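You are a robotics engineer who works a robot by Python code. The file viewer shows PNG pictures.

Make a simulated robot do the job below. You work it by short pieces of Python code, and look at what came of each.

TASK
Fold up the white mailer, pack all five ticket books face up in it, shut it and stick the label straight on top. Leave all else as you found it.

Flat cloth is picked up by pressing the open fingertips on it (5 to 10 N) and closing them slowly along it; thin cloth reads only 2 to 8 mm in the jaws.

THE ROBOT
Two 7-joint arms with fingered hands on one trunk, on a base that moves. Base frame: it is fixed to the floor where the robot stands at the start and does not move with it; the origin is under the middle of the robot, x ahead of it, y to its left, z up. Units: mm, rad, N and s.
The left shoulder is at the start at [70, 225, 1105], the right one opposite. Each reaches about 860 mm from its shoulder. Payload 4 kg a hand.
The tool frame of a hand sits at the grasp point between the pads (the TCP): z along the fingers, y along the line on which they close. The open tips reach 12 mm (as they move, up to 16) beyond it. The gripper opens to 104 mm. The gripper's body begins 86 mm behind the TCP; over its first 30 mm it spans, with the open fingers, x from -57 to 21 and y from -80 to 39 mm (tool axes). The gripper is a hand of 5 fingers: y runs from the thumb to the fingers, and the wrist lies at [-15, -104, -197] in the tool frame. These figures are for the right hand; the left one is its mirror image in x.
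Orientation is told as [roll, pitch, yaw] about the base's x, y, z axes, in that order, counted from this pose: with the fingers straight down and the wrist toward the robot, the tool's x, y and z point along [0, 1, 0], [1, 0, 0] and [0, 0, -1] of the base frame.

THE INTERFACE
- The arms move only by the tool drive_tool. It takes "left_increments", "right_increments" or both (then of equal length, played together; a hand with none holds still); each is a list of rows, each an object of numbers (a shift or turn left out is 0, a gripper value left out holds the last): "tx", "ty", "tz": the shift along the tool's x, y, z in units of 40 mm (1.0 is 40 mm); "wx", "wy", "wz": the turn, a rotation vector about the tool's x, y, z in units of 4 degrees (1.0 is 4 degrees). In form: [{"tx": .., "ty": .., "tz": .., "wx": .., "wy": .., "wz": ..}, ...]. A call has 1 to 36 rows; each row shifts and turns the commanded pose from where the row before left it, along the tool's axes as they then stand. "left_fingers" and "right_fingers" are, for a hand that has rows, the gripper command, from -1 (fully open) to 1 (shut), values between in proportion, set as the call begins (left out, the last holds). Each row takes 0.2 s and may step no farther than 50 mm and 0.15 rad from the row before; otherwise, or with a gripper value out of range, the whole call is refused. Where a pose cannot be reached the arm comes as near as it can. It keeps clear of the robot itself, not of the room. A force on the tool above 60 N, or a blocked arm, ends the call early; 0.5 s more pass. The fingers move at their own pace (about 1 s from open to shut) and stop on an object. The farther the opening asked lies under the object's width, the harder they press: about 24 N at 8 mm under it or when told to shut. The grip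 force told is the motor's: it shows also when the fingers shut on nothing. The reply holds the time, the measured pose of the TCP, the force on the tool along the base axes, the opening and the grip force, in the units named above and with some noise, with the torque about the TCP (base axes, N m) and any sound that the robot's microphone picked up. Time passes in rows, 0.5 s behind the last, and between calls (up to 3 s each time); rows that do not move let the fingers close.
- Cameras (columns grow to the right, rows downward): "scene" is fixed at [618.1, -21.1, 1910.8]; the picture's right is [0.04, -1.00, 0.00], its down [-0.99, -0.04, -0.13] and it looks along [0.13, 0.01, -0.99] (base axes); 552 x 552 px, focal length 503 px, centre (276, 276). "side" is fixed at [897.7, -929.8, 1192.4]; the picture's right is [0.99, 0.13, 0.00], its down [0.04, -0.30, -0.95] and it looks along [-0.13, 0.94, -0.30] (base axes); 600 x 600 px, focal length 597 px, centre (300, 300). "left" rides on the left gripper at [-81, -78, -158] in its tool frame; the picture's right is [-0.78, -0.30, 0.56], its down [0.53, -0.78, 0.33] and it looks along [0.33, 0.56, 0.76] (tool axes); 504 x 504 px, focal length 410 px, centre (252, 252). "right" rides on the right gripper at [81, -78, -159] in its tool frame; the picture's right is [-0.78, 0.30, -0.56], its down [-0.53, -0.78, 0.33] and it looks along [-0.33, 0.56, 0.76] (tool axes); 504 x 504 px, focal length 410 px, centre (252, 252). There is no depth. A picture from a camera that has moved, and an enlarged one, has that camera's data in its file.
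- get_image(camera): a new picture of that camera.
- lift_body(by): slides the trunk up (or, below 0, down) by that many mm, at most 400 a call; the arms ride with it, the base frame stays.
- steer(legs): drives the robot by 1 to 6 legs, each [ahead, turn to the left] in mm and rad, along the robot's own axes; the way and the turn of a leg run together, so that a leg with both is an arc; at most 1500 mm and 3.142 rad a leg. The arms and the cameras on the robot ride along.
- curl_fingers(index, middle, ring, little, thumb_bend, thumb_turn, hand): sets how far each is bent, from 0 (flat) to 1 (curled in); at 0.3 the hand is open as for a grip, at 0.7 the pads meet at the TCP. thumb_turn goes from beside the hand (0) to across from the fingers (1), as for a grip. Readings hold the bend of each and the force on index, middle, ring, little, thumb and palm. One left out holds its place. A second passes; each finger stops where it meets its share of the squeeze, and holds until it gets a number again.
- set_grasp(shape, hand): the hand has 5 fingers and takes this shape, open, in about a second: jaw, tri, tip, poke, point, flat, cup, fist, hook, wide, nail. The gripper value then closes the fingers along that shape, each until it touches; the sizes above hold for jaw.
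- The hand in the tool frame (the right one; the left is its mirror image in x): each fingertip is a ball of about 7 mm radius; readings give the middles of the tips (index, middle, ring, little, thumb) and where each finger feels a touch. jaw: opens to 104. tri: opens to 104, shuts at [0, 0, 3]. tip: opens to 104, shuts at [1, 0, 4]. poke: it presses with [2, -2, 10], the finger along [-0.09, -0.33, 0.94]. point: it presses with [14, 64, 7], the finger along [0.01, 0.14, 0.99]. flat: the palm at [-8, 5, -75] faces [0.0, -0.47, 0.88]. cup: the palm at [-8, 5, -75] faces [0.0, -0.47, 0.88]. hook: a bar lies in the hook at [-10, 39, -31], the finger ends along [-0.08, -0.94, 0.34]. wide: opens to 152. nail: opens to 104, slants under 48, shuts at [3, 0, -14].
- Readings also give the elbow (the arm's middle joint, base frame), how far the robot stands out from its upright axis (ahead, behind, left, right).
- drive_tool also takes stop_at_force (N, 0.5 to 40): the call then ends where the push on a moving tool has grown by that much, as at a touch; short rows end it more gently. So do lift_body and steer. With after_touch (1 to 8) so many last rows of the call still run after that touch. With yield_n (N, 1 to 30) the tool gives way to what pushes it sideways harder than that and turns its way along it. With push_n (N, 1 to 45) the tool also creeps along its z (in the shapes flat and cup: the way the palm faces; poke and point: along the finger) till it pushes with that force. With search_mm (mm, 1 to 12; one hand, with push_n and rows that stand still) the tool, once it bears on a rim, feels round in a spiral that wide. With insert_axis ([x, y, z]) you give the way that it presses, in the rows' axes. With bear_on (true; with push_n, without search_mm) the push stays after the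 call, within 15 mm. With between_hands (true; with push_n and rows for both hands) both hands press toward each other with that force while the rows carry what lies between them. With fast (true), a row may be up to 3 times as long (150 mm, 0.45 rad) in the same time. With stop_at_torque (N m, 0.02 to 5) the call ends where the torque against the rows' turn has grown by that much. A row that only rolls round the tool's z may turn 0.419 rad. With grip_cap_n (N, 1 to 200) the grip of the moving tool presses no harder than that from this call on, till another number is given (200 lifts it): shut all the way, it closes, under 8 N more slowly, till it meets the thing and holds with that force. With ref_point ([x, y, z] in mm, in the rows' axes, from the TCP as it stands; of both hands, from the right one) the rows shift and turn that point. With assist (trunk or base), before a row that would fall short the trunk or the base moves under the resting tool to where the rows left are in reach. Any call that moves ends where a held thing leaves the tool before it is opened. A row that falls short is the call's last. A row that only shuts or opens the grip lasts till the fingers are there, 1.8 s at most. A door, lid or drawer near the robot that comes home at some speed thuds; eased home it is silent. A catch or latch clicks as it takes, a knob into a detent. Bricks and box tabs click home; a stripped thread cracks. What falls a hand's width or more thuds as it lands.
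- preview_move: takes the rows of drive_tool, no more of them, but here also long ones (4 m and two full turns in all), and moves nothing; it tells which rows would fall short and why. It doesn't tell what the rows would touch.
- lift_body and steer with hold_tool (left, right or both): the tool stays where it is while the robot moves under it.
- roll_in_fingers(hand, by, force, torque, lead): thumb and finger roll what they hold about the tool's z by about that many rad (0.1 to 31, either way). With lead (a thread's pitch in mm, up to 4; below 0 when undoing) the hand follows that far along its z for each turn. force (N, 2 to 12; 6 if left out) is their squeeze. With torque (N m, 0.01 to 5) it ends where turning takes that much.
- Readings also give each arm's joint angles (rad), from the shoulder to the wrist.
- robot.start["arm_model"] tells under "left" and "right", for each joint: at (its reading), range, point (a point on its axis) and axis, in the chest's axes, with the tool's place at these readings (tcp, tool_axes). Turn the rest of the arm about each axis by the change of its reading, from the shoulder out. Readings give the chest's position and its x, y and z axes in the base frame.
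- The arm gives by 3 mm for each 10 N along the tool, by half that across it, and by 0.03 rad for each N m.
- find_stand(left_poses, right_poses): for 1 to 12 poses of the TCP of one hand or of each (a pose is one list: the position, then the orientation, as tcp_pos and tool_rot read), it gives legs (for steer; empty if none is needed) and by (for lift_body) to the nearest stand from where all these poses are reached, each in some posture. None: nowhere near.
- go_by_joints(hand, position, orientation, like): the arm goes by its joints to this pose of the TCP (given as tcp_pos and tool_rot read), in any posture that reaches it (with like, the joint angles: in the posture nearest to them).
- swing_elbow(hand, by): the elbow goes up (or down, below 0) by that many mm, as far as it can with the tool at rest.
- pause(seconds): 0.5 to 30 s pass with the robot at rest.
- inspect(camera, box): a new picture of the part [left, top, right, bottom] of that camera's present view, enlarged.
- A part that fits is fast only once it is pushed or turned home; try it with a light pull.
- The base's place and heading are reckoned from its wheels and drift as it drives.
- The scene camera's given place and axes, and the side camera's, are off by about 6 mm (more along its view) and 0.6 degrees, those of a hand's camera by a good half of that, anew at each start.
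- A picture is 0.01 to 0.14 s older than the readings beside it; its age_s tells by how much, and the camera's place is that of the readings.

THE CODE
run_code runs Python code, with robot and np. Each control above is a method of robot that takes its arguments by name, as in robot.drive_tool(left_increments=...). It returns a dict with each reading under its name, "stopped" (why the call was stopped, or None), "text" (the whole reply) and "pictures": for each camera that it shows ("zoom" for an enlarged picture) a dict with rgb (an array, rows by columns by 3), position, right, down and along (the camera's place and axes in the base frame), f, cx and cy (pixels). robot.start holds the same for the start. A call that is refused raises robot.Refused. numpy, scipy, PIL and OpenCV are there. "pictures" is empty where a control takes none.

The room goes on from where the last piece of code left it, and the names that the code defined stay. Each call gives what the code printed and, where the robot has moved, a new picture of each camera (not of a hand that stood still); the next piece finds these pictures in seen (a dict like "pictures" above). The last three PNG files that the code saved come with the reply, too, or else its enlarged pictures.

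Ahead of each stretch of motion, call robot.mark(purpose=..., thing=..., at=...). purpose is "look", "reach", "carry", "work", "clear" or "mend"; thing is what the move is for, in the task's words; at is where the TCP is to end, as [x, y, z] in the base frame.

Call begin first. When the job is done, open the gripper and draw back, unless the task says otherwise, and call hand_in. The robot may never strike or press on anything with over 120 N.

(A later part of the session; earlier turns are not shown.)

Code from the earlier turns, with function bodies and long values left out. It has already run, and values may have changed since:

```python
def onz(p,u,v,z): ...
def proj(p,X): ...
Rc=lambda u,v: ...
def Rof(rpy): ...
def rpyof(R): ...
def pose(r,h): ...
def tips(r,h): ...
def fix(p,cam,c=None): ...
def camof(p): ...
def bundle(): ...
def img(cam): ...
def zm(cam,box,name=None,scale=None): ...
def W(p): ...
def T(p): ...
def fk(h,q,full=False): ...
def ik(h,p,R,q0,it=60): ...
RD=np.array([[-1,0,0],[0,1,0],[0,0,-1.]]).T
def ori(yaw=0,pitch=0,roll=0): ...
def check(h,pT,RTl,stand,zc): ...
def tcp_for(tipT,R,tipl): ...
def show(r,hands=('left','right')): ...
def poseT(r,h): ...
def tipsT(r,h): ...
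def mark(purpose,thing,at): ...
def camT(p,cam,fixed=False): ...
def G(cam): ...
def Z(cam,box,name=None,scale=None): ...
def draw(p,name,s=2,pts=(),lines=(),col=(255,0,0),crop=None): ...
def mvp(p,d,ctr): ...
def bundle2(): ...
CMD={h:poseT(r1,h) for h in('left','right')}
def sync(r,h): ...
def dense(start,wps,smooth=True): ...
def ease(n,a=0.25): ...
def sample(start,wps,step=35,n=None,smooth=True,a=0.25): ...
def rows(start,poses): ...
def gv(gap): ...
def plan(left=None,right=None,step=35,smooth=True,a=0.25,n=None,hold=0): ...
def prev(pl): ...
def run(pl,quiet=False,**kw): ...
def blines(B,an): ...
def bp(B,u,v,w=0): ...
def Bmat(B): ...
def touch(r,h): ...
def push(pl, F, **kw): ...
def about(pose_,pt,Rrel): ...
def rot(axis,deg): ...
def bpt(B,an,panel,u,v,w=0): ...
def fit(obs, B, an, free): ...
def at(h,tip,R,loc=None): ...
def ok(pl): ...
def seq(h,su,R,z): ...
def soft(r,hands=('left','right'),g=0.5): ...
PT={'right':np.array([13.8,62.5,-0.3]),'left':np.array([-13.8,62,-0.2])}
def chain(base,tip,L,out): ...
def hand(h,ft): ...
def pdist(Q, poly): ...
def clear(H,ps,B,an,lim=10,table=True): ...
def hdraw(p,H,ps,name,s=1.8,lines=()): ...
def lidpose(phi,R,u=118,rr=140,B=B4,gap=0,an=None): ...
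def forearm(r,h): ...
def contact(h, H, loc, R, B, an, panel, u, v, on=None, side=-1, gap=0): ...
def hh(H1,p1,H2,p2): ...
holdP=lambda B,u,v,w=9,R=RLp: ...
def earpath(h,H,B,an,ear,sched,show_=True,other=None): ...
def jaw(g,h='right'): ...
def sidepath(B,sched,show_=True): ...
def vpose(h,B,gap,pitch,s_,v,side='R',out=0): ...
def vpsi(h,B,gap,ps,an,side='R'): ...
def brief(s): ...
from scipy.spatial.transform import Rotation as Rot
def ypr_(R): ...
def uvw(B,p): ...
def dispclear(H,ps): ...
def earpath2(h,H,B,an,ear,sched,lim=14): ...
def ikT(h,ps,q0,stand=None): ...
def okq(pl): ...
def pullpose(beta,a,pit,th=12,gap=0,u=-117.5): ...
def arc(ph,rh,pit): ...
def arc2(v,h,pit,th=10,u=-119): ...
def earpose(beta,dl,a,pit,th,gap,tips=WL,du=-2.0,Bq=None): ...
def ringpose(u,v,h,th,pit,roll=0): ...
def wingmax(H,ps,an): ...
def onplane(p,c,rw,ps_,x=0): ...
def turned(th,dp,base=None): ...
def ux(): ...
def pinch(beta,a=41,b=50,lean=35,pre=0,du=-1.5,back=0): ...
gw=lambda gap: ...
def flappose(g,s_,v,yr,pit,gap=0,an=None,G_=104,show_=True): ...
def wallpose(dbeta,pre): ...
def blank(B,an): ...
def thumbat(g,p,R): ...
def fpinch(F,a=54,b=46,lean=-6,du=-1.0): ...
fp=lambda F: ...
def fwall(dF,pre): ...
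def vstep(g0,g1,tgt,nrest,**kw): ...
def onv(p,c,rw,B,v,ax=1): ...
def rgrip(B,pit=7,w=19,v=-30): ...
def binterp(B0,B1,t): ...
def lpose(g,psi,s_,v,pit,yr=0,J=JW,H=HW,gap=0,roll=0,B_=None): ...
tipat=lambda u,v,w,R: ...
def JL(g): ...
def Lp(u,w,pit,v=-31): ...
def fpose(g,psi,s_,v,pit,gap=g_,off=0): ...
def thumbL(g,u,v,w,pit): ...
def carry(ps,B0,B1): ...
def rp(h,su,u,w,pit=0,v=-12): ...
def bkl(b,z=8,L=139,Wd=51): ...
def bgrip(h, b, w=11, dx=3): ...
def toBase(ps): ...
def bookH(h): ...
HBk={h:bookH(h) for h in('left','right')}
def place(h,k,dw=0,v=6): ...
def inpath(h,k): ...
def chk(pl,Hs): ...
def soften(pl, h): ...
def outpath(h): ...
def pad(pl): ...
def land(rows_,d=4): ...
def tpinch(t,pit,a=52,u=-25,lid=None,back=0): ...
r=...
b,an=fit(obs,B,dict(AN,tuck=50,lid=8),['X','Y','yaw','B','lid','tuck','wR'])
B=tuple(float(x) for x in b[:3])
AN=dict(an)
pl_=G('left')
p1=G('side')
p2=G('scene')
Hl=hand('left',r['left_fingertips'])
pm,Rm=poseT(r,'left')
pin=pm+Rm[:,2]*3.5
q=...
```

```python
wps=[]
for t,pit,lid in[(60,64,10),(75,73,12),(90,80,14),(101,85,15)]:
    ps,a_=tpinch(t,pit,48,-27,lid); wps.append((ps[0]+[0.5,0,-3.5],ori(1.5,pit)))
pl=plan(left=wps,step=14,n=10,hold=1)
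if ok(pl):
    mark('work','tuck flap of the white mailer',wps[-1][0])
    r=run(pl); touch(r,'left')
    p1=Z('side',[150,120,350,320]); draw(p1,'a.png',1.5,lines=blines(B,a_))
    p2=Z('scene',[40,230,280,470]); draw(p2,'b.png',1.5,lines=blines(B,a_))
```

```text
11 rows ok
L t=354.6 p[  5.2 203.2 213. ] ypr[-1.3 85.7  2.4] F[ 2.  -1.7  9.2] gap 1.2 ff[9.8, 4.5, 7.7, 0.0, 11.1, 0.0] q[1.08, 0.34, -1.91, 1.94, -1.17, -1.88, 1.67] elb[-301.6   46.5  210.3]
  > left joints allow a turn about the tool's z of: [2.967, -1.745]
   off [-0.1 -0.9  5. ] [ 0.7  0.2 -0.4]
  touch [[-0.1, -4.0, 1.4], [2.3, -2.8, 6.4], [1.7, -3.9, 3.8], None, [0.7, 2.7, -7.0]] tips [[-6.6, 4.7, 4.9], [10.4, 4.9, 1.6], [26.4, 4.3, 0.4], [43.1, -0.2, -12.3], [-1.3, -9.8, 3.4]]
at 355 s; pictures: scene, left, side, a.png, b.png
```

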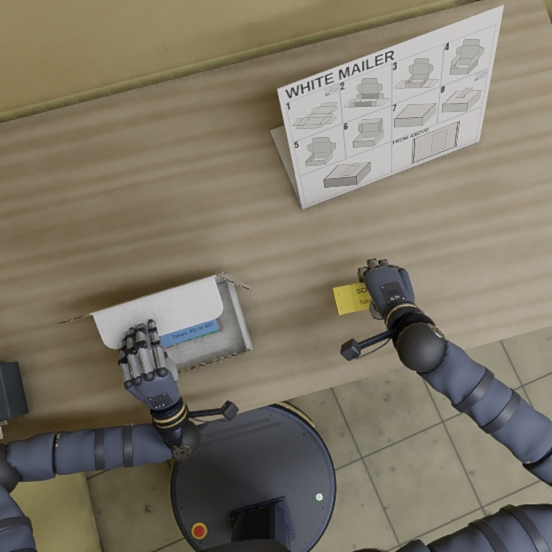

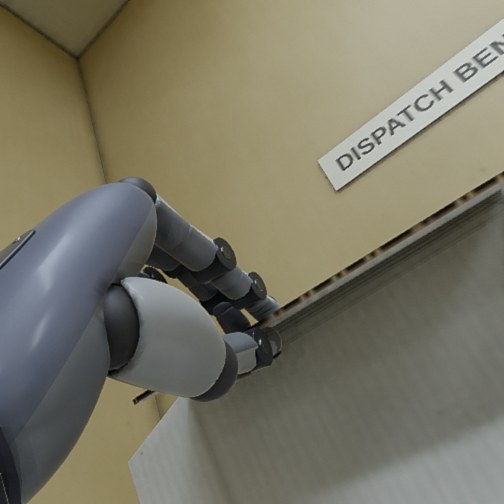

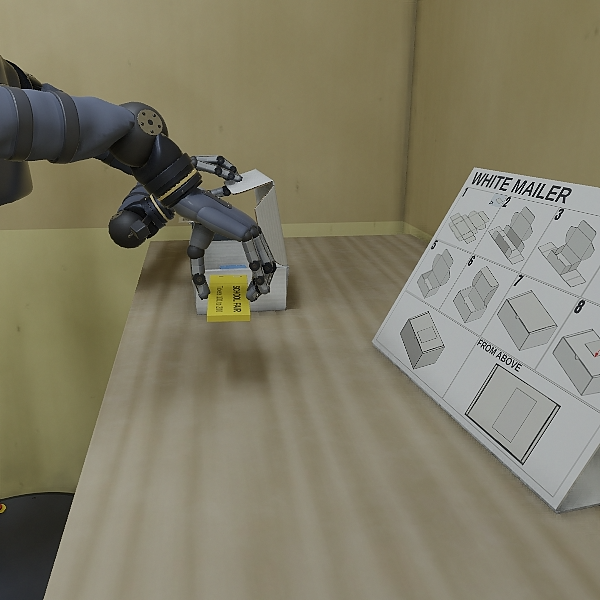

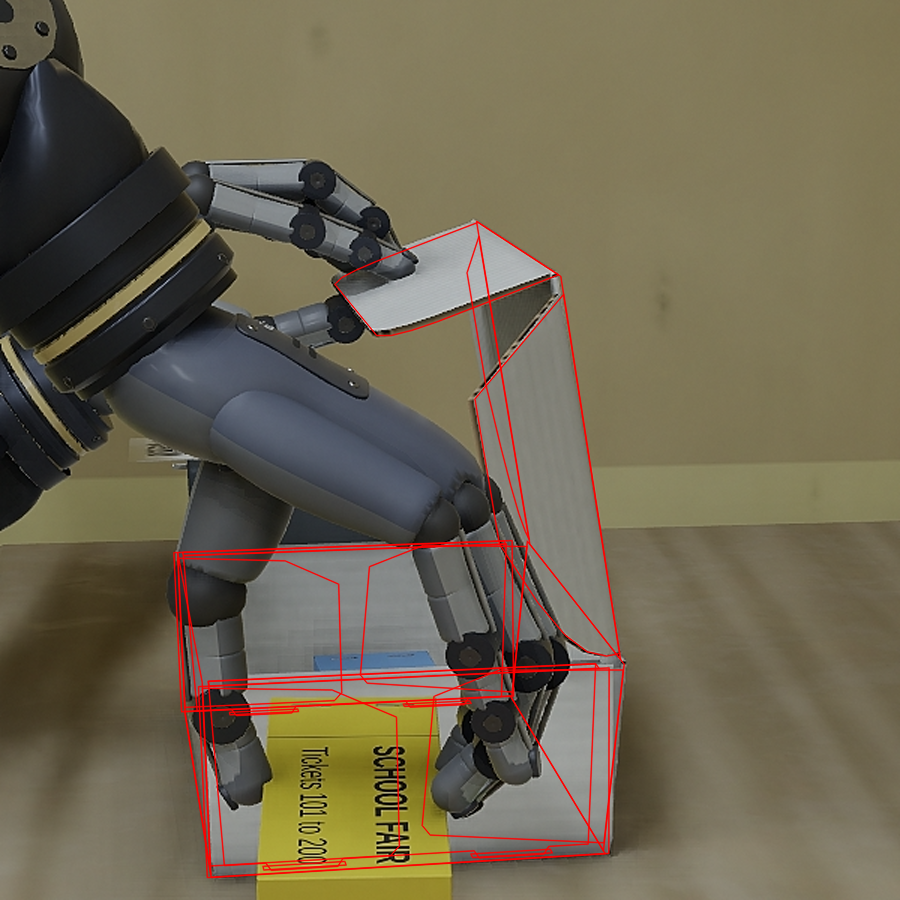

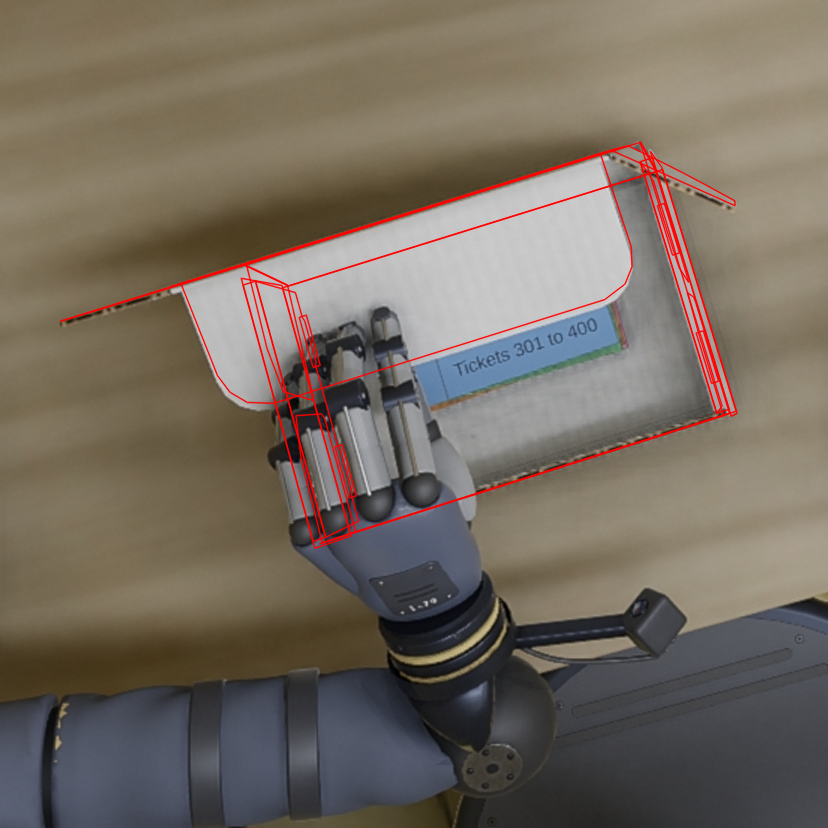

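```python
AN.update(tuck=52,lid=9)
def lidfr(B,an):
    M=blank(B,an)[1]['lid']; return M[:3,0],-M[:3,2],M[:3,1]   # eu, outer normal, along lid
def hugR(h,B,an,beta,tau):
    eu,en,es=lidfr(B,an); inw=eu if h=='left' else -eu
    i2=np.cos(np.radians(tau))*inw-np.sin(np.radians(tau))*es
    y=np.sin(np.radians(beta))*i2+np.cos(np.radians(beta))*en; z=np.cos(np.radians(beta))*i2-np.sin(np.radians(beta))*en
    return np.c_[np.cross(y,z),y,z]
def HJ(h,g): return hand(h,jaw(g,h))
def hug(h,B,an,beta,tau,g,s=90,d=48,off=0):
    su=-1 if h=='left' else 1; wn='wL' if h=='left' else 'wR'
    R=hugR(h,B,an,beta,tau); p=bpt(B,an,wn,su*(110.7+d),154.5+s,-(1.5+7.5+off))
    return (p-R@jaw(g,h)[4],R)
print(jaw(55,'left'))
for h in('left','right'):
  wn='wL' if h=='left' else 'wR'
  for beta,tau,g in[(27,30,50),(27,45,50),(33,30,55),(33,45,55),(39,40,60)]:
    q=np.array(r[h+'_joint angles']); H=HJ(h,g); print(h,beta,tau,g)
    for w,al in([(0,3),(45,3)] if h=='left' else[(43,3)])+[(100,8),(100,30),(100,50)]:
        a_=dict(AN,lid=al+90-AN['B']); a_[wn]=w
        ps=hug(h,B,a_,beta,tau,g); q,ep,er,mg,el=ikT(h,ps,q); wr=ps[0]+ps[1]@[15 if h=='left' else -15,-104,-197]
        print('   ',w,al,'wr',wr.round(),'el',el.round(),'e',round(ep),round(er,2),'mg',round(mg,2),q.round(1),[c[:3] for c in clear(H,ps,B,a_,10)[:3]],dispclear(H,ps)[0] if h=='left' else '')
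```

```text
[[ -5.7  35.4   3.9]
 [ 10.9  34.    4. ]
 [ 27.4  34.8  -0.4]
 [ 42.7  37.1 -12.6]
 [ -0.1 -35.5   2.9]]
left 27 30 50
    0 3 wr [-320.  290.  262.] el [-412.   25.  395.] e 0 0.0 mg 0.2 [ 1.7  0.7 -2.2  1.2  0.1  0.8  2.8] [(-5.4, 'wL', 'T2')] 125
    45 3 wr [-311.  254.  260.] el [-429.    8.  409.] e 0 0.0 mg 0.24 [ 1.8  0.8 -2.3  1.4  0.1  0.7  2.8] [(-0.5, 'wL', 'T3')] 113
    100 8 wr [-270.  219.  256.] el [-429.    7.  418.] e 0 0.0 mg 0.25 [ 1.8  0.8 -2.3  1.6  0.2  0.5  2.6] [(-0.5, 'wL', 'T3'), (0.2, 'lid', 'M3')] 121
    100 30 wr [-267.  156.  225.] el [-473.  -36.  359.] e 0 0.0 mg 0.54 [ 1.6  1.  -2.   1.8  0.3  0.2  2. ] [(-0.5, 'wL', 'T3'), (0.2, 'lid', 'M3')] 94
    100 50 wr [-266.  112.  179.] el [-487.  -86.  271.] e 0 0.0 mg 0.59 [ 1.   1.1 -1.5  1.9  0.3  0.1  1.4] [(-0.5, 'wL', 'T3'), (0.2, 'lid', 'M3')] 56
left 27 45 50
    0 3 wr [-290.  289.  308.] el [-405.    5.  254.] e 0 0.0 mg 0.81 [ 1.1  0.7 -0.9  1.3  1.7 -1.2  0.5] [(-5.4, 'wL', 'T2')] 159
    45 3 wr [-281.  253.  306.] el [-421.  -17.  240.] e 0 0.0 mg 0.82 [ 1.   0.7 -0.8  1.5  1.6 -1.2  0.6] [(-0.5, 'wL', 'T3')] 150
    100 8 wr [-239.  214.  301.] el [-425.  -26.  232.] e 0 0.0 mg 0.82 [ 0.9  0.8 -0.9  1.7  1.5 -1.1  0.7] [(-0.5, 'wL', 'T3'), (0.2, 'lid', 'M3')] 168
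    100 30 wr [-236.  134.  265.] el [-457.  -80.  214.] e 0 0.0 mg 0.53 [ 0.7  0.9 -0.8  2.   1.2 -0.7  0.7] [(-0.5, 'wL', 'T3'), (0.2, 'lid', 'M3')] 144
    100 50 wr [-234.   78.  208.] el [-464. -131.  186.] e 0 0.0 mg 0.41 [ 0.4  0.9 -0.8  2.1  0.7 -0.4  0.7] [(-0.5, 'wL', 'T3'), (0.2, 'lid', 'M3')] 99
left 33 30 55
    0 3 wr [-317.  314.  260.] el [-393.   39.  383.] e 0 0.0 mg 0.14 [ 1.7  0.6 -2.2  1.1 -0.   1.   2.9] [(-2.7, 'wL', 'T2')] 134
    45 3 wr [-307.  278.  259.] el [-414.   22.  400.] e 0 0.0 mg 0.18 [ 1.7  0.7 -2.2  1.3  0.   0.8  2.8] [(-0.5, 'wL', 'T3')] 119
    100 8 wr [-266.  243.  256.] el [-414.   20.  415.] e 0 0.0 mg 0.27 [ 1.8  0.7 -2.3  1.5  0.1  0.6  2.7] [(-0.5, 'wL', 'T3'), (0.9, 'lid', 'M3')] 124
    100 30 wr [-264.  178.  235.] el [-458.  -18.  378.] e 0 0.0 mg 0.44 [ 1.7  0.9 -2.1  1.8  0.1  0.3  2.2] [(-0.5, 'wL', 'T3'), (0.9, 'lid', 'M3')] 104
    100 50 wr [-262.  130.  195.] el [-482.  -60.  306.] e 0 0.0 mg 0.62 [ 1.2  1.  -1.7  1.9  0.2  0.2  1.7] [(-0.5, 'wL', 'T3'), (0.9, 'lid', 'M3')] 71
left 33 45 55
    0 3 wr [-287.  313.  305.] el [-386.   22.  259.] e 0 0.0 mg 0.69 [ 1.1  0.6 -0.9  1.2  1.8 -1.3  0.4] [(-2.7, 'wL', 'T2')] 165
    45 3 wr [-278.  277.  303.] el [-407.   -0.  246.] e 0 0.0 mg 0.73 [ 1.   0.7 -0.9  1.4  1.7 -1.3  0.5] [(-0.5, 'wL', 'T3')] 154
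    100 8 wr [-237.  238.  301.] el [-412.  -10.  235.] e 0 0.0 mg 0.86 [ 1.   0.7 -0.9  1.6  1.6 -1.2  0.6] [(-0.5, 'wL', 'T3'), (0.9, 'lid', 'M3')] 170
    100 30 wr [-233.  157.  274.] el [-447.  -63.  217.] e 0 0.0 mg 0.6 [ 0.8  0.9 -0.9  1.9  1.3 -0.8  0.6] [(-0.5, 'wL', 'T3'), (0.9, 'lid', 'M3')] 152
    100 50 wr [-231.   96.  224.] el [-461. -111.  195.] e 0 0.0 mg 0.44 [ 0.6  0.9 -0.8  2.1  0.9 -0.5  0.6] [(-0.5, 'wL', 'T3'), (0.9, 'lid', 'M3')] 113
left 39 40 60
    0 3 wr [-293.  337.  287.] el [-361.   35.  253.] e 0 0.0 mg 0.58 [ 1.1  0.5 -0.9  1.   1.8 -1.4  0.3] [(-0.5, 'wL', 'T3')] 164
    45 3 wr [-284.  301.  285.] el [-386.   11.  237.] e 0 0.0 mg 0.63 [ 1.   0.6 -0.8  1.2  1.8 -1.4  0.4] [(-0.5, 'wL', 'T3')] 150
    100 8 wr [-243.  263.  285.] el [-392.   -2.  222.] e 0 0.0 mg 0.76 [ 1.   0.6 -0.8  1.5  1.7 -1.2  0.5] [(-0.5, 'wL', 'T3'), (0.3, 'lid', 'M3')] 160
    100 30 wr [-239.  186.  268.] el [-426.  -53.  197.] e 0 0.0 mg 0.73 [ 0.8  0.8 -0.8  1.8  1.5 -1.   0.4] [(-0.5, 'wL', 'T3'), (0.3, 'lid', 'M3')] 145
    100 50 wr [-237.  126.  229.] el [-444. -101.  180.] e 0 0.0 mg 0.54 [ 0.6  0.8 -0.7  2.   1.3 -0.7  0.3] [(-0.5, 'wL', 'T3'), (0.3, 'lid', 'M3')] 113
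right 27 30 50
    43 3 wr [371. 283. 260.] el [424. -17. 198.] e 0 0.0 mg 0.66 [ 0.8  0.6 -0.5  1.2  1.8 -1.3  0.3] [(-0.5, 'wR', 'T3')] 
    100 8 wr [331. 243. 256.] el [428. -42. 174.] e 0 0.0 mg 0.79 [ 0.7  0.6 -0.5  1.5  1.7 -1.2  0.3] [(-0.5, 'wR', 'T3'), (0.2, 'lid', 'M3')] 
    100 30 wr [334. 180. 225.] el [ 426. -101.  128.] e 0 0.0 mg 0.79 [ 0.4  0.6 -0.3  1.7  1.6 -1.1  0. ] [(-0.5, 'wR', 'T3'), (0.2, 'lid', 'M3')] 
    100 50 wr [336. 136. 179.] el [ 395. -155.   86.] e 0 0.0 mg 0.7 [ 0.2  0.5 -0.1  1.8  1.6 -1.  -0.4] [(-0.5, 'wR', 'T3'), (0.2, 'lid', 'M3')] 
right 27 45 50
    43 3 wr [340. 279. 306.] el [447.  -6. 244.] e 0 0.0 mg 0.72 [ 1.   0.7 -0.8  1.3  1.7 -1.3  0.4] [(-0.5, 'wR', 'T3')] 
    100 8 wr [301. 235. 301.] el [458. -24. 231.] e 0 0.0 mg 0.86 [ 0.9  0.8 -0.8  1.6  1.6 -1.1  0.5] [(-0.5, 'wR', 'T3'), (0.2, 'lid', 'M3')] 
    100 30 wr [305. 155. 265.] el [489. -88. 204.] e 0 0.0 mg 0.62 [ 0.7  0.9 -0.7  1.9  1.4 -0.8  0.4] [(-0.5, 'wR', 'T3'), (0.2, 'lid', 'M3')] 
    100 50 wr [307.  99. 208.] el [ 505. -140.  192.] e 0 0.0 mg 0.5 [ 0.4  1.  -0.7  2.   1.3 -0.4  0.2] [(-0.5, 'wR', 'T3'), (0.2, 'lid', 'M3')] 
right 33 30 55
    43 3 wr [365. 306. 259.] el [413.   2. 213.] e 0 0.0 mg 0.57 [ 0.9  0.6 -0.6  1.1  1.9 -1.4  0.2] [(-0.5, 'wR', 'T3')] 
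    100 8 wr [326. 266. 256.] el [420. -22. 187.] e 0 0.0 mg 0.7 [ 0.8  0.6 -0.6  1.4  1.8 -1.3  0.3] [(-0.5, 'wR', 'T3'), (0.9, 'lid', 'M3')] 
    100 30 wr [328. 201. 235.] el [430. -79. 145.] e 0 0.0 mg 0.86 [ 0.5  0.6 -0.4  1.7  1.7 -1.1  0. ] [(-0.5, 'wR', 'T3'), (0.9, 'lid', 'M3')] 
    100 50 wr [330. 153. 195.] el [ 411. -133.  103.] e 0 0.0 mg 0.73 [ 0.3  0.6 -0.2  1.8  1.6 -1.  -0.3] [(-0.5, 'wR', 'T3'), (0.9, 'lid', 'M3')] 
right 33 45 55
    43 3 wr [336. 303. 303.] el [432.  11. 255.] e 0 0.0 mg 0.63 [ 1.1  0.7 -0.9  1.2  1.8 -1.4  0.3] [(-0.5, 'wR', 'T3')] 
    100 8 wr [297. 259. 301.] el [445.  -7. 239.] e 0 0.0 mg 0.77 [ 1.   0.7 -0.9  1.5  1.7 -1.2  0.5] [(-0.5, 'wR', 'T3'), (0.9, 'lid', 'M3')] 
    100 30 wr [300. 178. 274.] el [479. -68. 208.] e 0 0.0 mg 0.7 [ 0.7  0.8 -0.7  1.8  1.5 -0.9  0.4] [(-0.5, 'wR', 'T3'), (0.9, 'lid', 'M3')] 
    100 50 wr [302. 118. 224.] el [ 496. -123.  189.] e 0 0.0 mg 0.53 [ 0.5  0.9 -0.7  2.   1.3 -0.6  0.2] [(-0.5, 'wR', 'T3'), (0.9, 'lid', 'M3')] 
right 39 40 60
    43 3 wr [340. 327. 285.] el [410.  26. 252.] e 0 0.0 mg 0.53 [ 1.1  0.6 -0.9  1.   1.9 -1.5  0.2] [(-0.5, 'wR', 'T3')] 
    100 8 wr [301. 285. 285.] el [425.   5. 231.] e 0 0.0 mg 0.67 [ 1.   0.6 -0.8  1.3  1.8 -1.3  0.3] [(-0.5, 'wR', 'T3'), (0.3, 'lid', 'M3')] 
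    100 30 wr [304. 207. 268.] el [457. -53. 195.] e 0 0.0 mg 0.83 [ 0.7  0.7 -0.7  1.7  1.6 -1.1  0.2] [(-0.5, 'wR', 'T3'), (0.3, 'lid', 'M3')] 
    100 50 wr [306. 147. 229.] el [ 466. -110.  159.] e 0 0.0 mg 0.64 [ 0.5  0.8 -0.5  1.9  1.5 -0.8 -0. ] [(-0.5, 'wR', 'T3'), (0.3, 'lid', 'M3')]
at 355 s; pictures: none, as the robot has not moved
```

```python
AN.update(tuck=52,lid=11,wL=0,wR=43)
HL=HJ('left',55)
rel=[]
for t,pit,a,lid in[(82,77,54,14),(62,64,70,12),(55,52,104,11)]:
    ps,a_=tpinch(t,pit,a,-30,lid); rel.append(ps); print(t,ps[0].round(),clear(HL,ps,B,a_,25)[:2])
L0=hug('left',B,AN,45,45,55,s=78,d=52,off=14)
def slerpR(Ra,Rb,t): return (Rot.from_rotvec(Rot.from_matrix(Rb@Ra.T).as_rotvec()*t)*Rot.from_matrix(Ra)).as_matrix()
Ra=rel[-1][1]; print(np.degrees(Rot.from_matrix(L0[1]@Ra.T).magnitude()), uvw(B,L0[0]))
wl=rel+[(bp(B,-120,-5,305),slerpR(Ra,L0[1],0.25)),(bp(B,-185,75,285),slerpR(Ra,L0[1],0.6)),(bp(B,-178,135,215),slerpR(Ra,L0[1],0.9)),L0]
sync(r,'left')
pL=sample(CMD['left'],wl,step=36); print(len(pL))
R_=ori(B[2],0)
wr=[(bp(B,225,-62,120),R_),(bp(B,100,-58,118),R_),(bp(B,12,-18,108),R_),(place('right',0,62)[0],R_)]
pR=sample(CMD['right'],wr,step=36); print(len(pR))
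pl={'left':pL,'right':[CMD['right']]*(len(pL)-len(pR))+pR}
chk(pl,{'left':HL,'right':HBk['right']}); ok(pl)
```

```text
82 [  2. 198. 229.] [(25.0, 'tuck', 'T3', [-30, 368, 34])]
62 [  2. 192. 256.] []
55 [  3. 170. 283.] []
100.25906434944534 [-146.5  130.4  143.8]
22
14
('l', [4.0, 201.0, 217.0], [(-3.9, 'tuck', 'M2')], 286) ('r', [400.0, 165.0, 118.0], [], '') 198
('l', [2.0, 199.0, 225.0], [(-6.4, 'tuck', 'M3')], 291) ('r', [400.0, 165.0, 118.0], [], '') 189
('l', [2.0, 197.0, 235.0], [(-6.1, 'tuck', 'R3')], 300) ('r', [400.0, 165.0, 118.0], [], '') 178
('l', [2.0, 194.0, 249.0], [(5.6, 'tuck', 'M3')], 313) ('r', [400.0, 165.0, 118.0], [], '') 168
('l', [3.0, 185.0, 267.0], [], 333) ('r', [400.0, 165.0, 118.0], [], '') 164
('l', [3.0, 170.0, 283.0], [], 353) ('r', [400.0, 165.0, 118.0], [], '') 170
('l', [-11.0, 172.0, 292.0], [], 349) ('r', [400.0, 165.0, 118.0], [], '') 198
('l', [-44.0, 175.0, 300.0], [], 327) ('r', [400.0, 165.0, 118.0], [], '') 246
('l', [-78.0, 180.0, 305.0], [], 303) ('r', [387.0, 161.0, 118.0], [], '') 283
('l', [-100.0, 187.0, 305.0], [], 285) ('r', [365.0, 155.0, 119.0], [], '') 300
('l', [-119.0, 201.0, 302.0], [], 267) ('r', [333.0, 147.0, 119.0], [], '') 307
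('l', [-137.0, 220.0, 298.0], [], 251) ('r', [299.0, 142.0, 120.0], [], '') 315
('l', [-150.0, 240.0, 292.0], [], 239) ('r', [266.0, 139.0, 120.0], [], '') 321
('l', [-155.0, 258.0, 285.0], [], 233) ('r', [232.0, 138.0, 120.0], [], '') 316
('l', [-155.0, 276.0, 275.0], [], 229) ('r', [198.0, 138.0, 119.0], [], '') 298
('l', [-154.0, 296.0, 259.0], [], 226) ('r', [164.0, 137.0, 119.0], [], '') 286
('l', [-153.0, 312.0, 239.0], [], 220) ('r', [131.0, 137.0, 118.0], [], '') 278
('l', [-151.0, 319.0, 217.0], [], 210) ('r', [96.0, 145.0, 116.0], [], '') 247
('l', [-145.0, 319.0, 194.0], [], 199) ('r', [63.0, 161.0, 112.0], [], '') 204
('l', [-134.0, 318.0, 173.0], [], 188) ('r', [42.0, 177.0, 106.0], [], '') 167
('l', [-125.0, 317.0, 155.0], [(15.5, 'wL', 'T3')], 181) ('r', [33.0, 190.0, 89.0], [], '') 148
('l', [-119.0, 316.0, 144.0], [(13.5, 'wL', 'T3')], 176) ('r', [29.0, 198.0, 76.0], [(15.3, 'lid', 'M1')], '') 138
22 rows ok
at 355 s; pictures: scene, side
```

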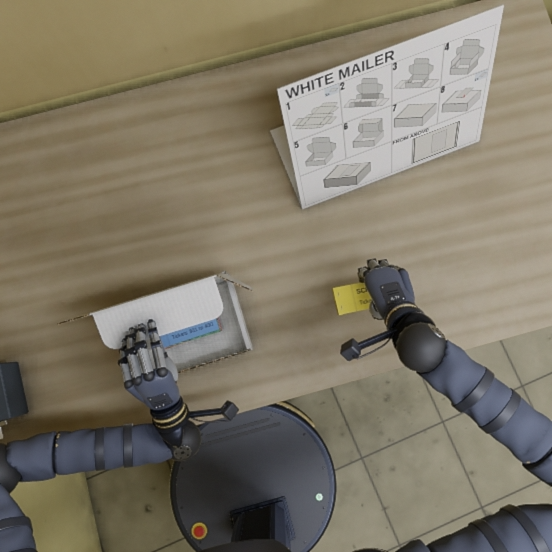

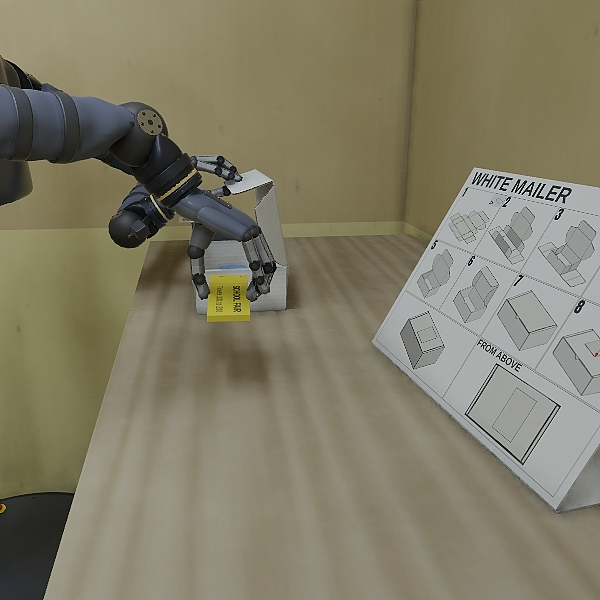

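```python
CMD['left']=wps[-1]
L0=hug('left',B,AN,45,45,55,s=78,d=52,off=20); wl[-1]=L0
pL=sample(CMD['left'],wl,step=36)
wr[-1]=(place('right',0,62)[0]+[0,-3,0],R_); pR=sample(CMD['right'],wr,step=36)
pl={'left':pL,'right':[CMD['right']]*(len(pL)-len(pR))+pR}
if ok(pl):
    mark('carry','yellow ticket book into the mailer (left hand goes to the left lid wing)',wr[-1][0])
    r=run(pl,left_fingers=gv(55))
    p1=Z('side',[150,120,350,320]); draw(p1,'a.png',1.5,lines=blines(B,AN))
    p2=Z('scene',[40,230,280,470]); draw(p2,'b.png',1.5,lines=blines(B,AN))
```

```text
22 rows ok
L t=360.3 p[-119.4  323.4  143.5] ypr[-31.5 -26.1 -51.6] F[-0.2  0.2  1. ] gap 54.9 ff[0.0, 0.0, 0.1, 0.0, 0.0, 0.1] q[1.15, 0.31, -0.54, 0.71, 1.41, -1.68, 0.16] elb[-294.5   64.1  253.7]
R t=360.3 p[ 31.4 197.   75. ] ypr[ 2.2 -0.1  0.1] F[ 0.1 -0.1 -0.5] gap 43.4 ff[6.9, 3.9, 0.7, 0.0, 11.1, 0.0] q[0.86, 0.33, -1.11, 1.95, 0.36, -1.72, 1.14] elb[333.2  12.5 168. ]
  > left joints allow a turn about the tool's z of: [0.349, -1.047]
  > right joints allow a turn about the tool's z of: [1.745, -4.014]
   off [ 0.1  1.4 -0.8] [-0.1  0.1  0. ]
   off [ 2.4  1.8 -1.5] [-0.1  0.1 -0.1]
at 360 s; pictures: scene, right, left, side, a.png, b.png
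```

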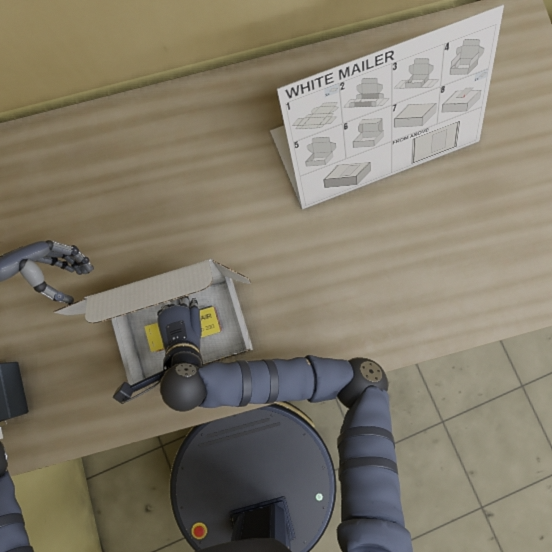

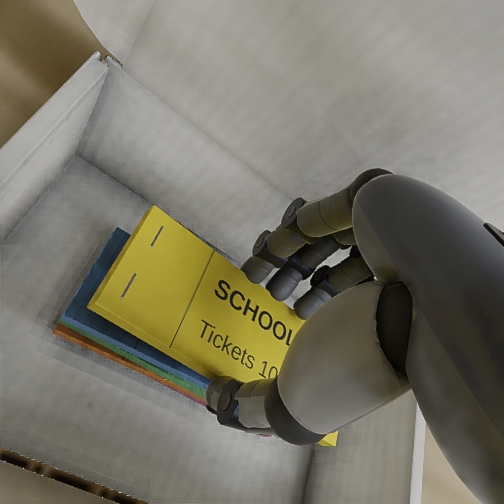

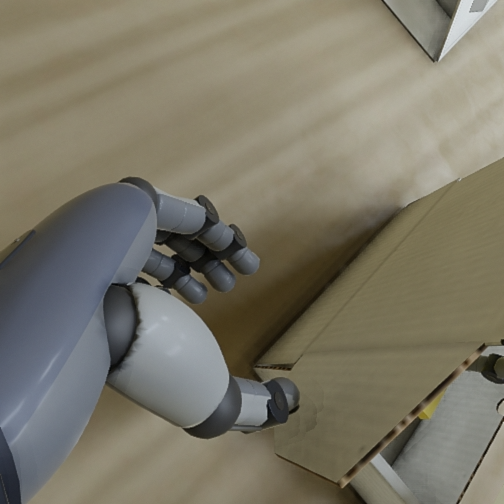

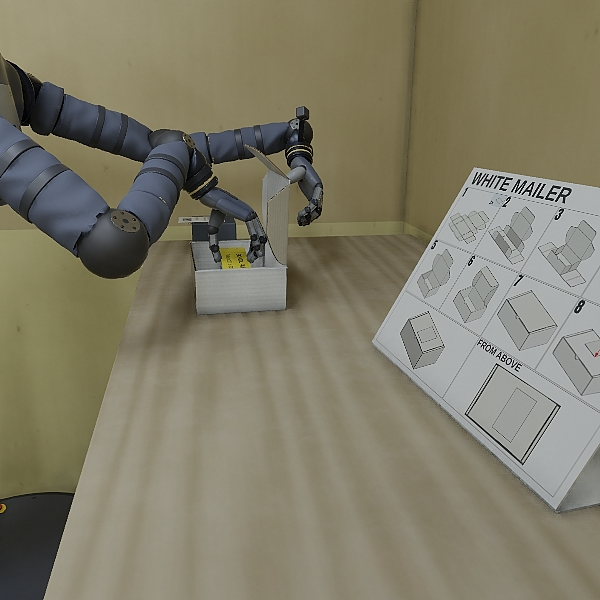

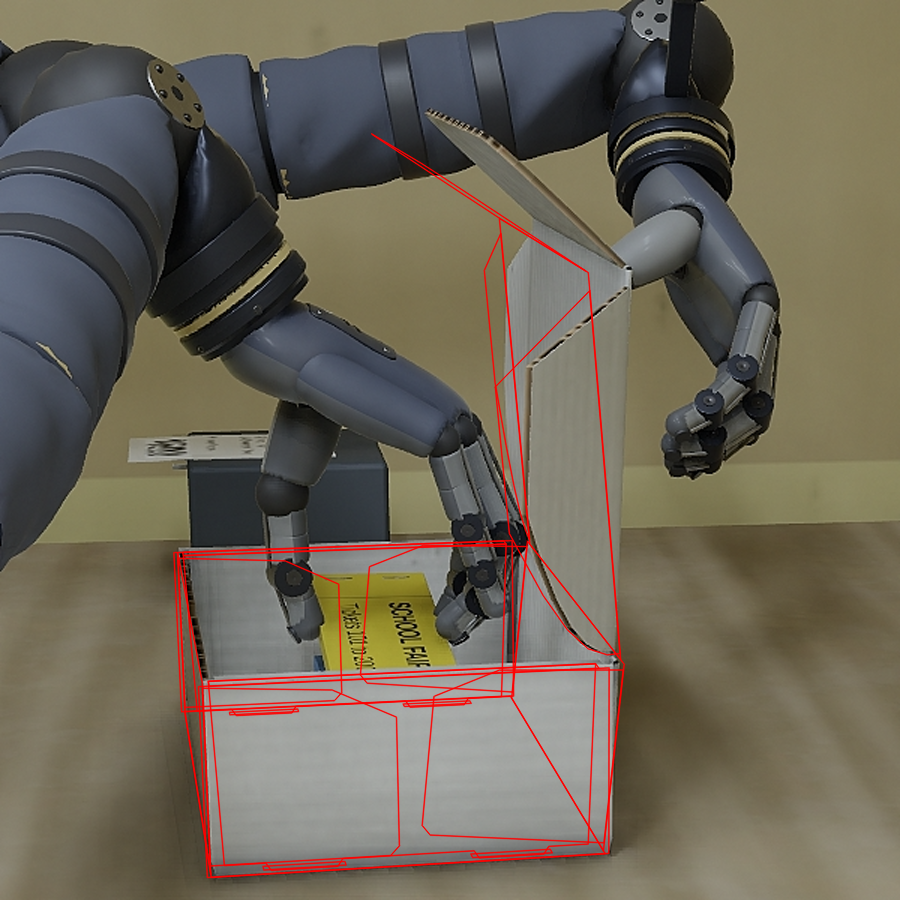

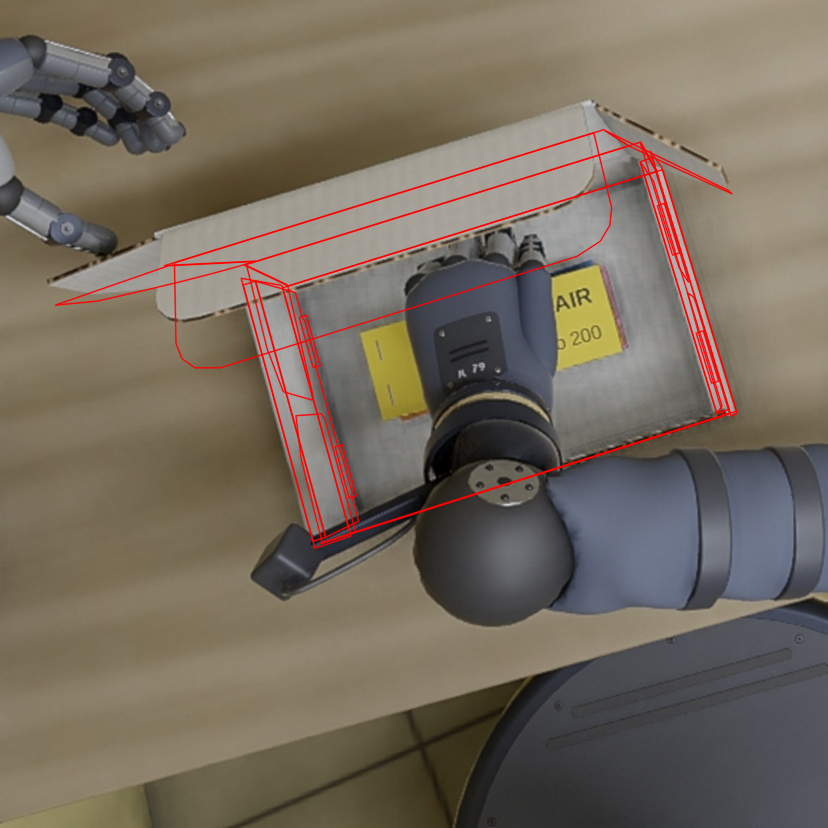

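```python
s=1.5
obs=[(p1,630/s,268/s,'lid',108,305.8,0),(p1,529/s,367/s,'wR',178,275,0),(p1,508/s,266/s,'wL',-178,275,0),(p1,429/s,111/s,'tuck',85,377,0),
     (p1,207/s,877/s,'bot',121.7,-77.5,0),(p1,610/s,853/s,'bot',121.7,77.5,0),
     (p2,592/s,102/s,'lid',110.7,305.8,0),(p2,157/s,234/s,'lid',-110.7,305.8,0),(p2,49/s,283/s,'wL',-178,275,0),(p2,723/s,169/s,'wR',178,275,0),(p2,735/s,413/s,'oR',198,-79,0),(p2,313/s,546/s,'oL',-198,-79,0)]
b,an=fit(obs,B,AN,['X','Y','yaw','lid','tuck','wL','wR'])
B=tuple(float(x) for x in b[:3]); AN=dict(an)
pr=G('right')
# book corners in the right camera
for nm,c,rw,w in[('yel FL',89,303,None),('yel BL',153,205,None),('blue FL',56,322,35.),('blue BL',118,227,35.)]:
    w=w or poseT(r,'right')[0][2]-4.5
    print(nm,uvw(B,onz(pr,c,rw,w)).round(1))
draw(pr,'c.png',1.8)
```

```text
fit {'X': 32.2, 'Y': 192.6, 'yaw': 2.2, 'lid': 5.7, 'tuck': 44.3, 'wL': 1.0, 'wR': 43.1} res mm [ 1.6  2.3  1.6 23.1  2.6  1.   1.6  0.8  0.3  0.8  2.8  0.5]
yel FL [-68.7 -21.9  70.5]
yel BL [-66.9  31.4  70.5]
blue FL [-73.2 -24.7  35. ]
blue BL [-72.6  31.6  35. ]
at 360 s; pictures: c.png
```

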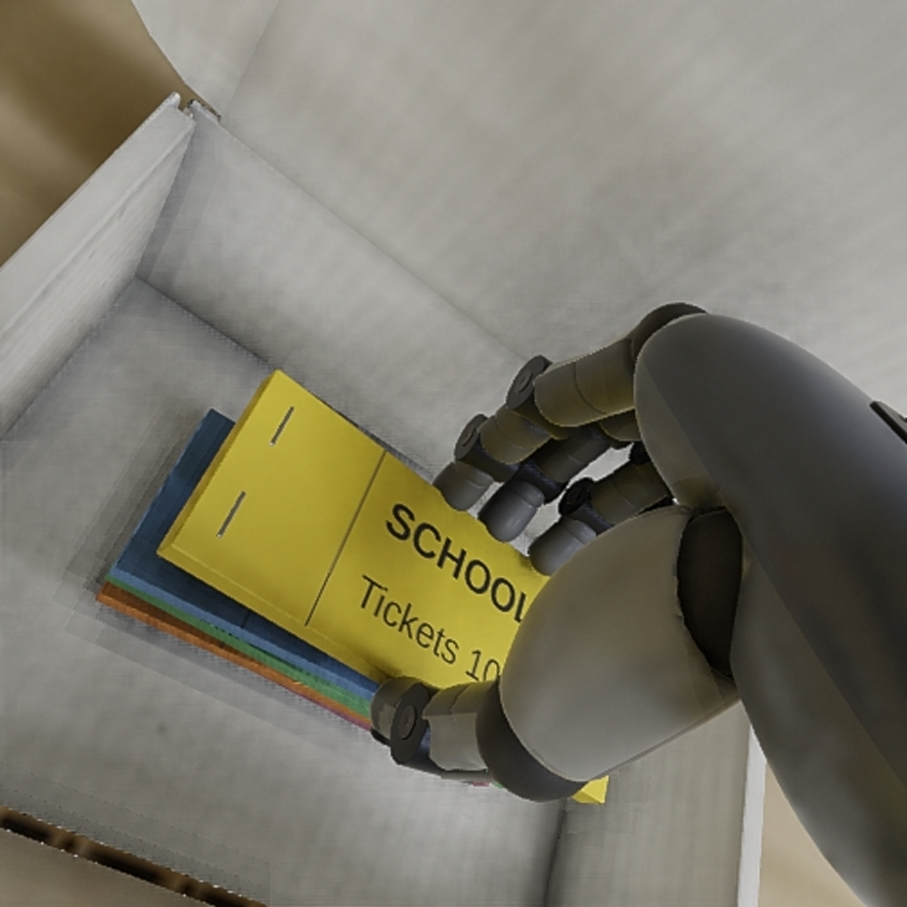

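```python
AN.update(tuck=45)
def lidan(al,**k): return dict(AN,lid=al+90-AN['B'],**k)
eR=CMD['right'][0]-poseT(r,'right')[0]; print(eR)
tg=(bp(B,-4,5,48.5)+[eR[0]*0.5,eR[1]*0.5,0.8],R_)
L1=hug('left',B,lidan(-0.5,wL=1),45,45,55,s=76,d=52,off=2)
pl=plan(left=[L1],right=[tg],n=5); pl['right']=land(pl['right'],2); pl=pad(pl)
chk(pl,{'left':HL,'right':HBk['right']})
if ok(pl):
    mark('carry','yellow ticket book onto the stack in the mailer',tg[0])
    r=run(pl)
    r=push({'right':[CMD['right']]*3},10,bear_on=True)
```

```text
[-2.4 -1.8  1.5]
('l', [-119.0, 320.0, 143.0], [(10.0, 'wL', 'T3')], 179) ('r', [29.0, 195.0, 72.0], [], '') 144
('l', [-119.0, 318.0, 142.0], [(7.7, 'wL', 'T3')], 177) ('r', [28.0, 196.0, 66.0], [], '') 142
('l', [-119.0, 315.0, 140.0], [(5.4, 'wL', 'T3')], 175) ('r', [28.0, 196.0, 60.0], [], '') 141
('l', [-119.0, 312.0, 138.0], [(3.1, 'wL', 'T3')], 173) ('r', [27.0, 196.0, 53.0], [], '') 139
('l', [-119.0, 310.0, 137.0], [(1.6, 'wL', 'T3')], 171) ('r', [27.0, 197.0, 51.0], [], '') 137
('l', [-119.0, 310.0, 137.0], [(1.6, 'wL', 'T3')], 171) ('r', [27.0, 197.0, 49.0], [], '') 138
6 rows ok
L t=362.0 p[-119.6  312.   138.1] ypr[-33.  -30.4 -54.8] F[-0.5  0.2 -0.2] gap 54.9 ff[0.1, 0.1, 0.1, 0.0, 0.0, 0.1] q[1.14, 0.3, -0.54, 0.67, 1.42, -1.73, 0.19] elb[-293.    65.3  252.3]
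R t=362.0 p[ 28.6 197.6  52.3] ypr[ 2.1  0.3 -0.5] F[-0.4  1.4  7.1] gap 44.2 ff[5.9, 4.1, 10.1, 0.0, 11.1, 0.0] q[0.83, 0.33, -1.14, 1.92, 0.3, -1.67, 1.14] elb[333.    1.3 157.8]
  > left joints allow a turn about the tool's z of: [0.349, -1.047]
  > right joints allow a turn about the tool's z of: [0.524, -4.014]
   off [-0.7  1.6  0.7] [0.2 0.2 0.1]
   off [1.8 1.1 3. ] [ 0.4 -0.4 -0.2]
R t=362.7 p[ 28.4 198.1  51.9] ypr[ 2.1  0.5 -0.6] F[ 0.6 -0.5  9.4] gap 44.4 ff[5.7, 3.9, 11.1, 0.0, 11.6, 0.0] q[0.83, 0.33, -1.14, 1.92, 0.3, -1.67, 1.14] elb[332.8   3.6 158.6]
  > right joints allow a turn about the tool's z of: [0.524, -4.014]
   off [1.6 1.6 2.6] [ 0.5 -0.6 -0.2]
at 363 s; pictures: scene, right, left, side
```

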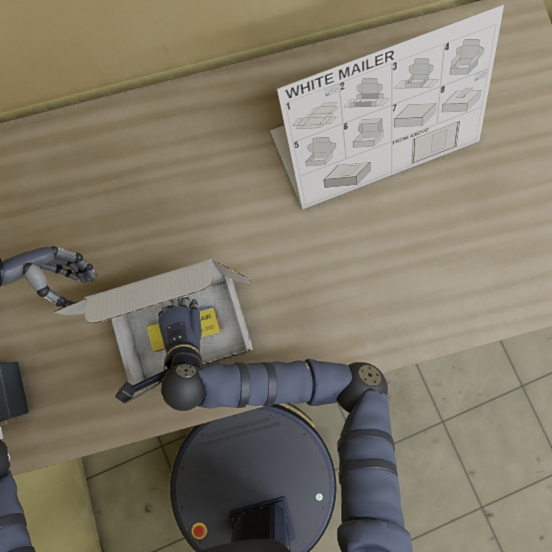

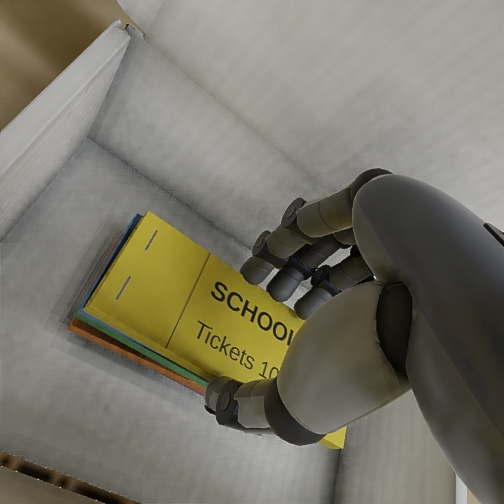

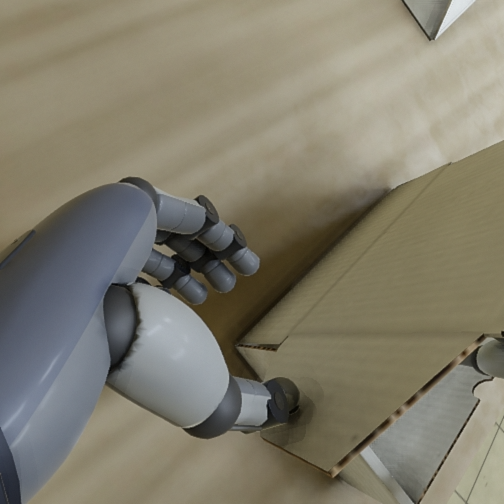

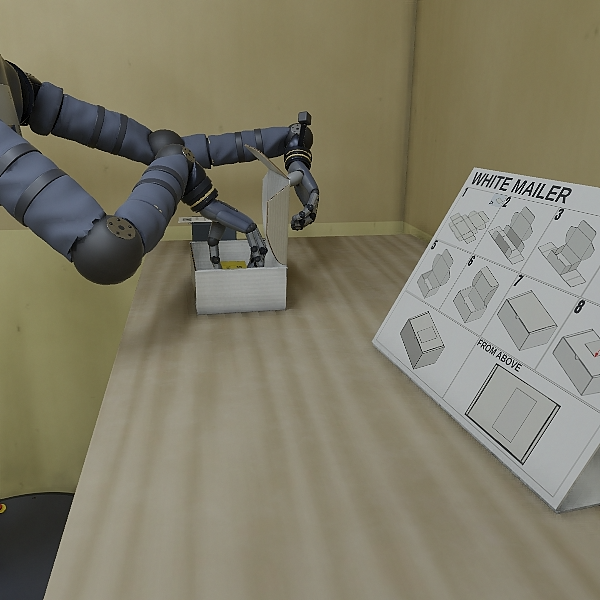

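```python
wl=[]
for th,al,be,d in[(15,1,44,51),(32,2,42,49.5),(50,3,39,48),(68,3,36,46.5),(86,3,33,45)]:
    a_=lidan(al,wL=th); ps=hug('left',B,a_,be,45,55,s=77,d=d,off=-1); wl.append(ps)
    print(th,ps[0].round(),[c[:3] for c in clear(HL,ps,B,a_,12)[:3]],hh(HL,ps,HBk['right'],CMD['right']))
pl=plan(left=wl,step=14,hold=0); 
if ok(pl):
    mark('work','left lid wing of the white mailer',wl[-1][0])
    r=run(pl); show(r,('right',)); touch(r,'left')
    p2=Z('scene',[40,230,280,470]); draw(p2,'b.png',1.5,lines=blines(B,a_))
    p1=Z('side',[150,120,350,320]); draw(p1,'a.png',1.5,lines=blines(B,a_))
```

```text
15 [-118.  294.  139.] [(-1.5, 'wL', 'T3')] (128, 'I3', 'I1')
32 [-113.  280.  140.] [(-1.5, 'wL', 'T3')] (117, 'I3', 'I1')
50 [-104.  268.  141.] [(-1.5, 'wL', 'T3')] (105, 'I3', 'I1')
68 [-93. 261. 141.] [(-1.5, 'wL', 'T3'), (7.8, 'lid', 'M3')] (94, 'I3', 'I1')
86 [-80. 258. 142.] [(-1.5, 'wL', 'T3'), (5.4, 'lid', 'M3')] (84, 'I3', 'I1')
6 rows ok
L t=364.4 p[-83.7 258.5 144.3] ypr[-22.4 -19.8 -48.8] F[-5.1  3.9  1.6] gap 55.4 ff[0.1, 0.0, 0.1, 0.0, 6.4, 0.0] q[0.81, 0.46, -0.47, 1.44, 1.37, -1.51, 0.56] elb[-346.5   -2.7  174.1]
  > left joints allow a turn about the tool's z of: [1.571, -1.92]
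   off [-3.5  0.7  2. ] [ 0.1 -0.2 -0.3]
R t=364.4 p[ 28.2 197.1  49.9] ypr[ 2.1  0.4 -0.1] F[ 2.6 -4.2  9.1] gap 45.2 ff[6.0, 9.6, 2.2, 0.1, 13.1, 0.1] q[0.82, 0.33, -1.14, 1.92, 0.3, -1.66, 1.15] elb[334.1   2.  157.3]
  > left joints allow a turn about the tool's z of: [1.571, -1.92]
  touch [None, None, None, None, [-2.0, -4.4, 8.5]] tips [[-6.3, 35.1, 4.0], [11.0, 33.8, 4.2], [28.2, 35.1, 0.6], [43.4, 36.4, -11.9], [1.0, -35.6, 2.3]]
at 364 s; pictures: scene, left, side, b.png, a.png
```

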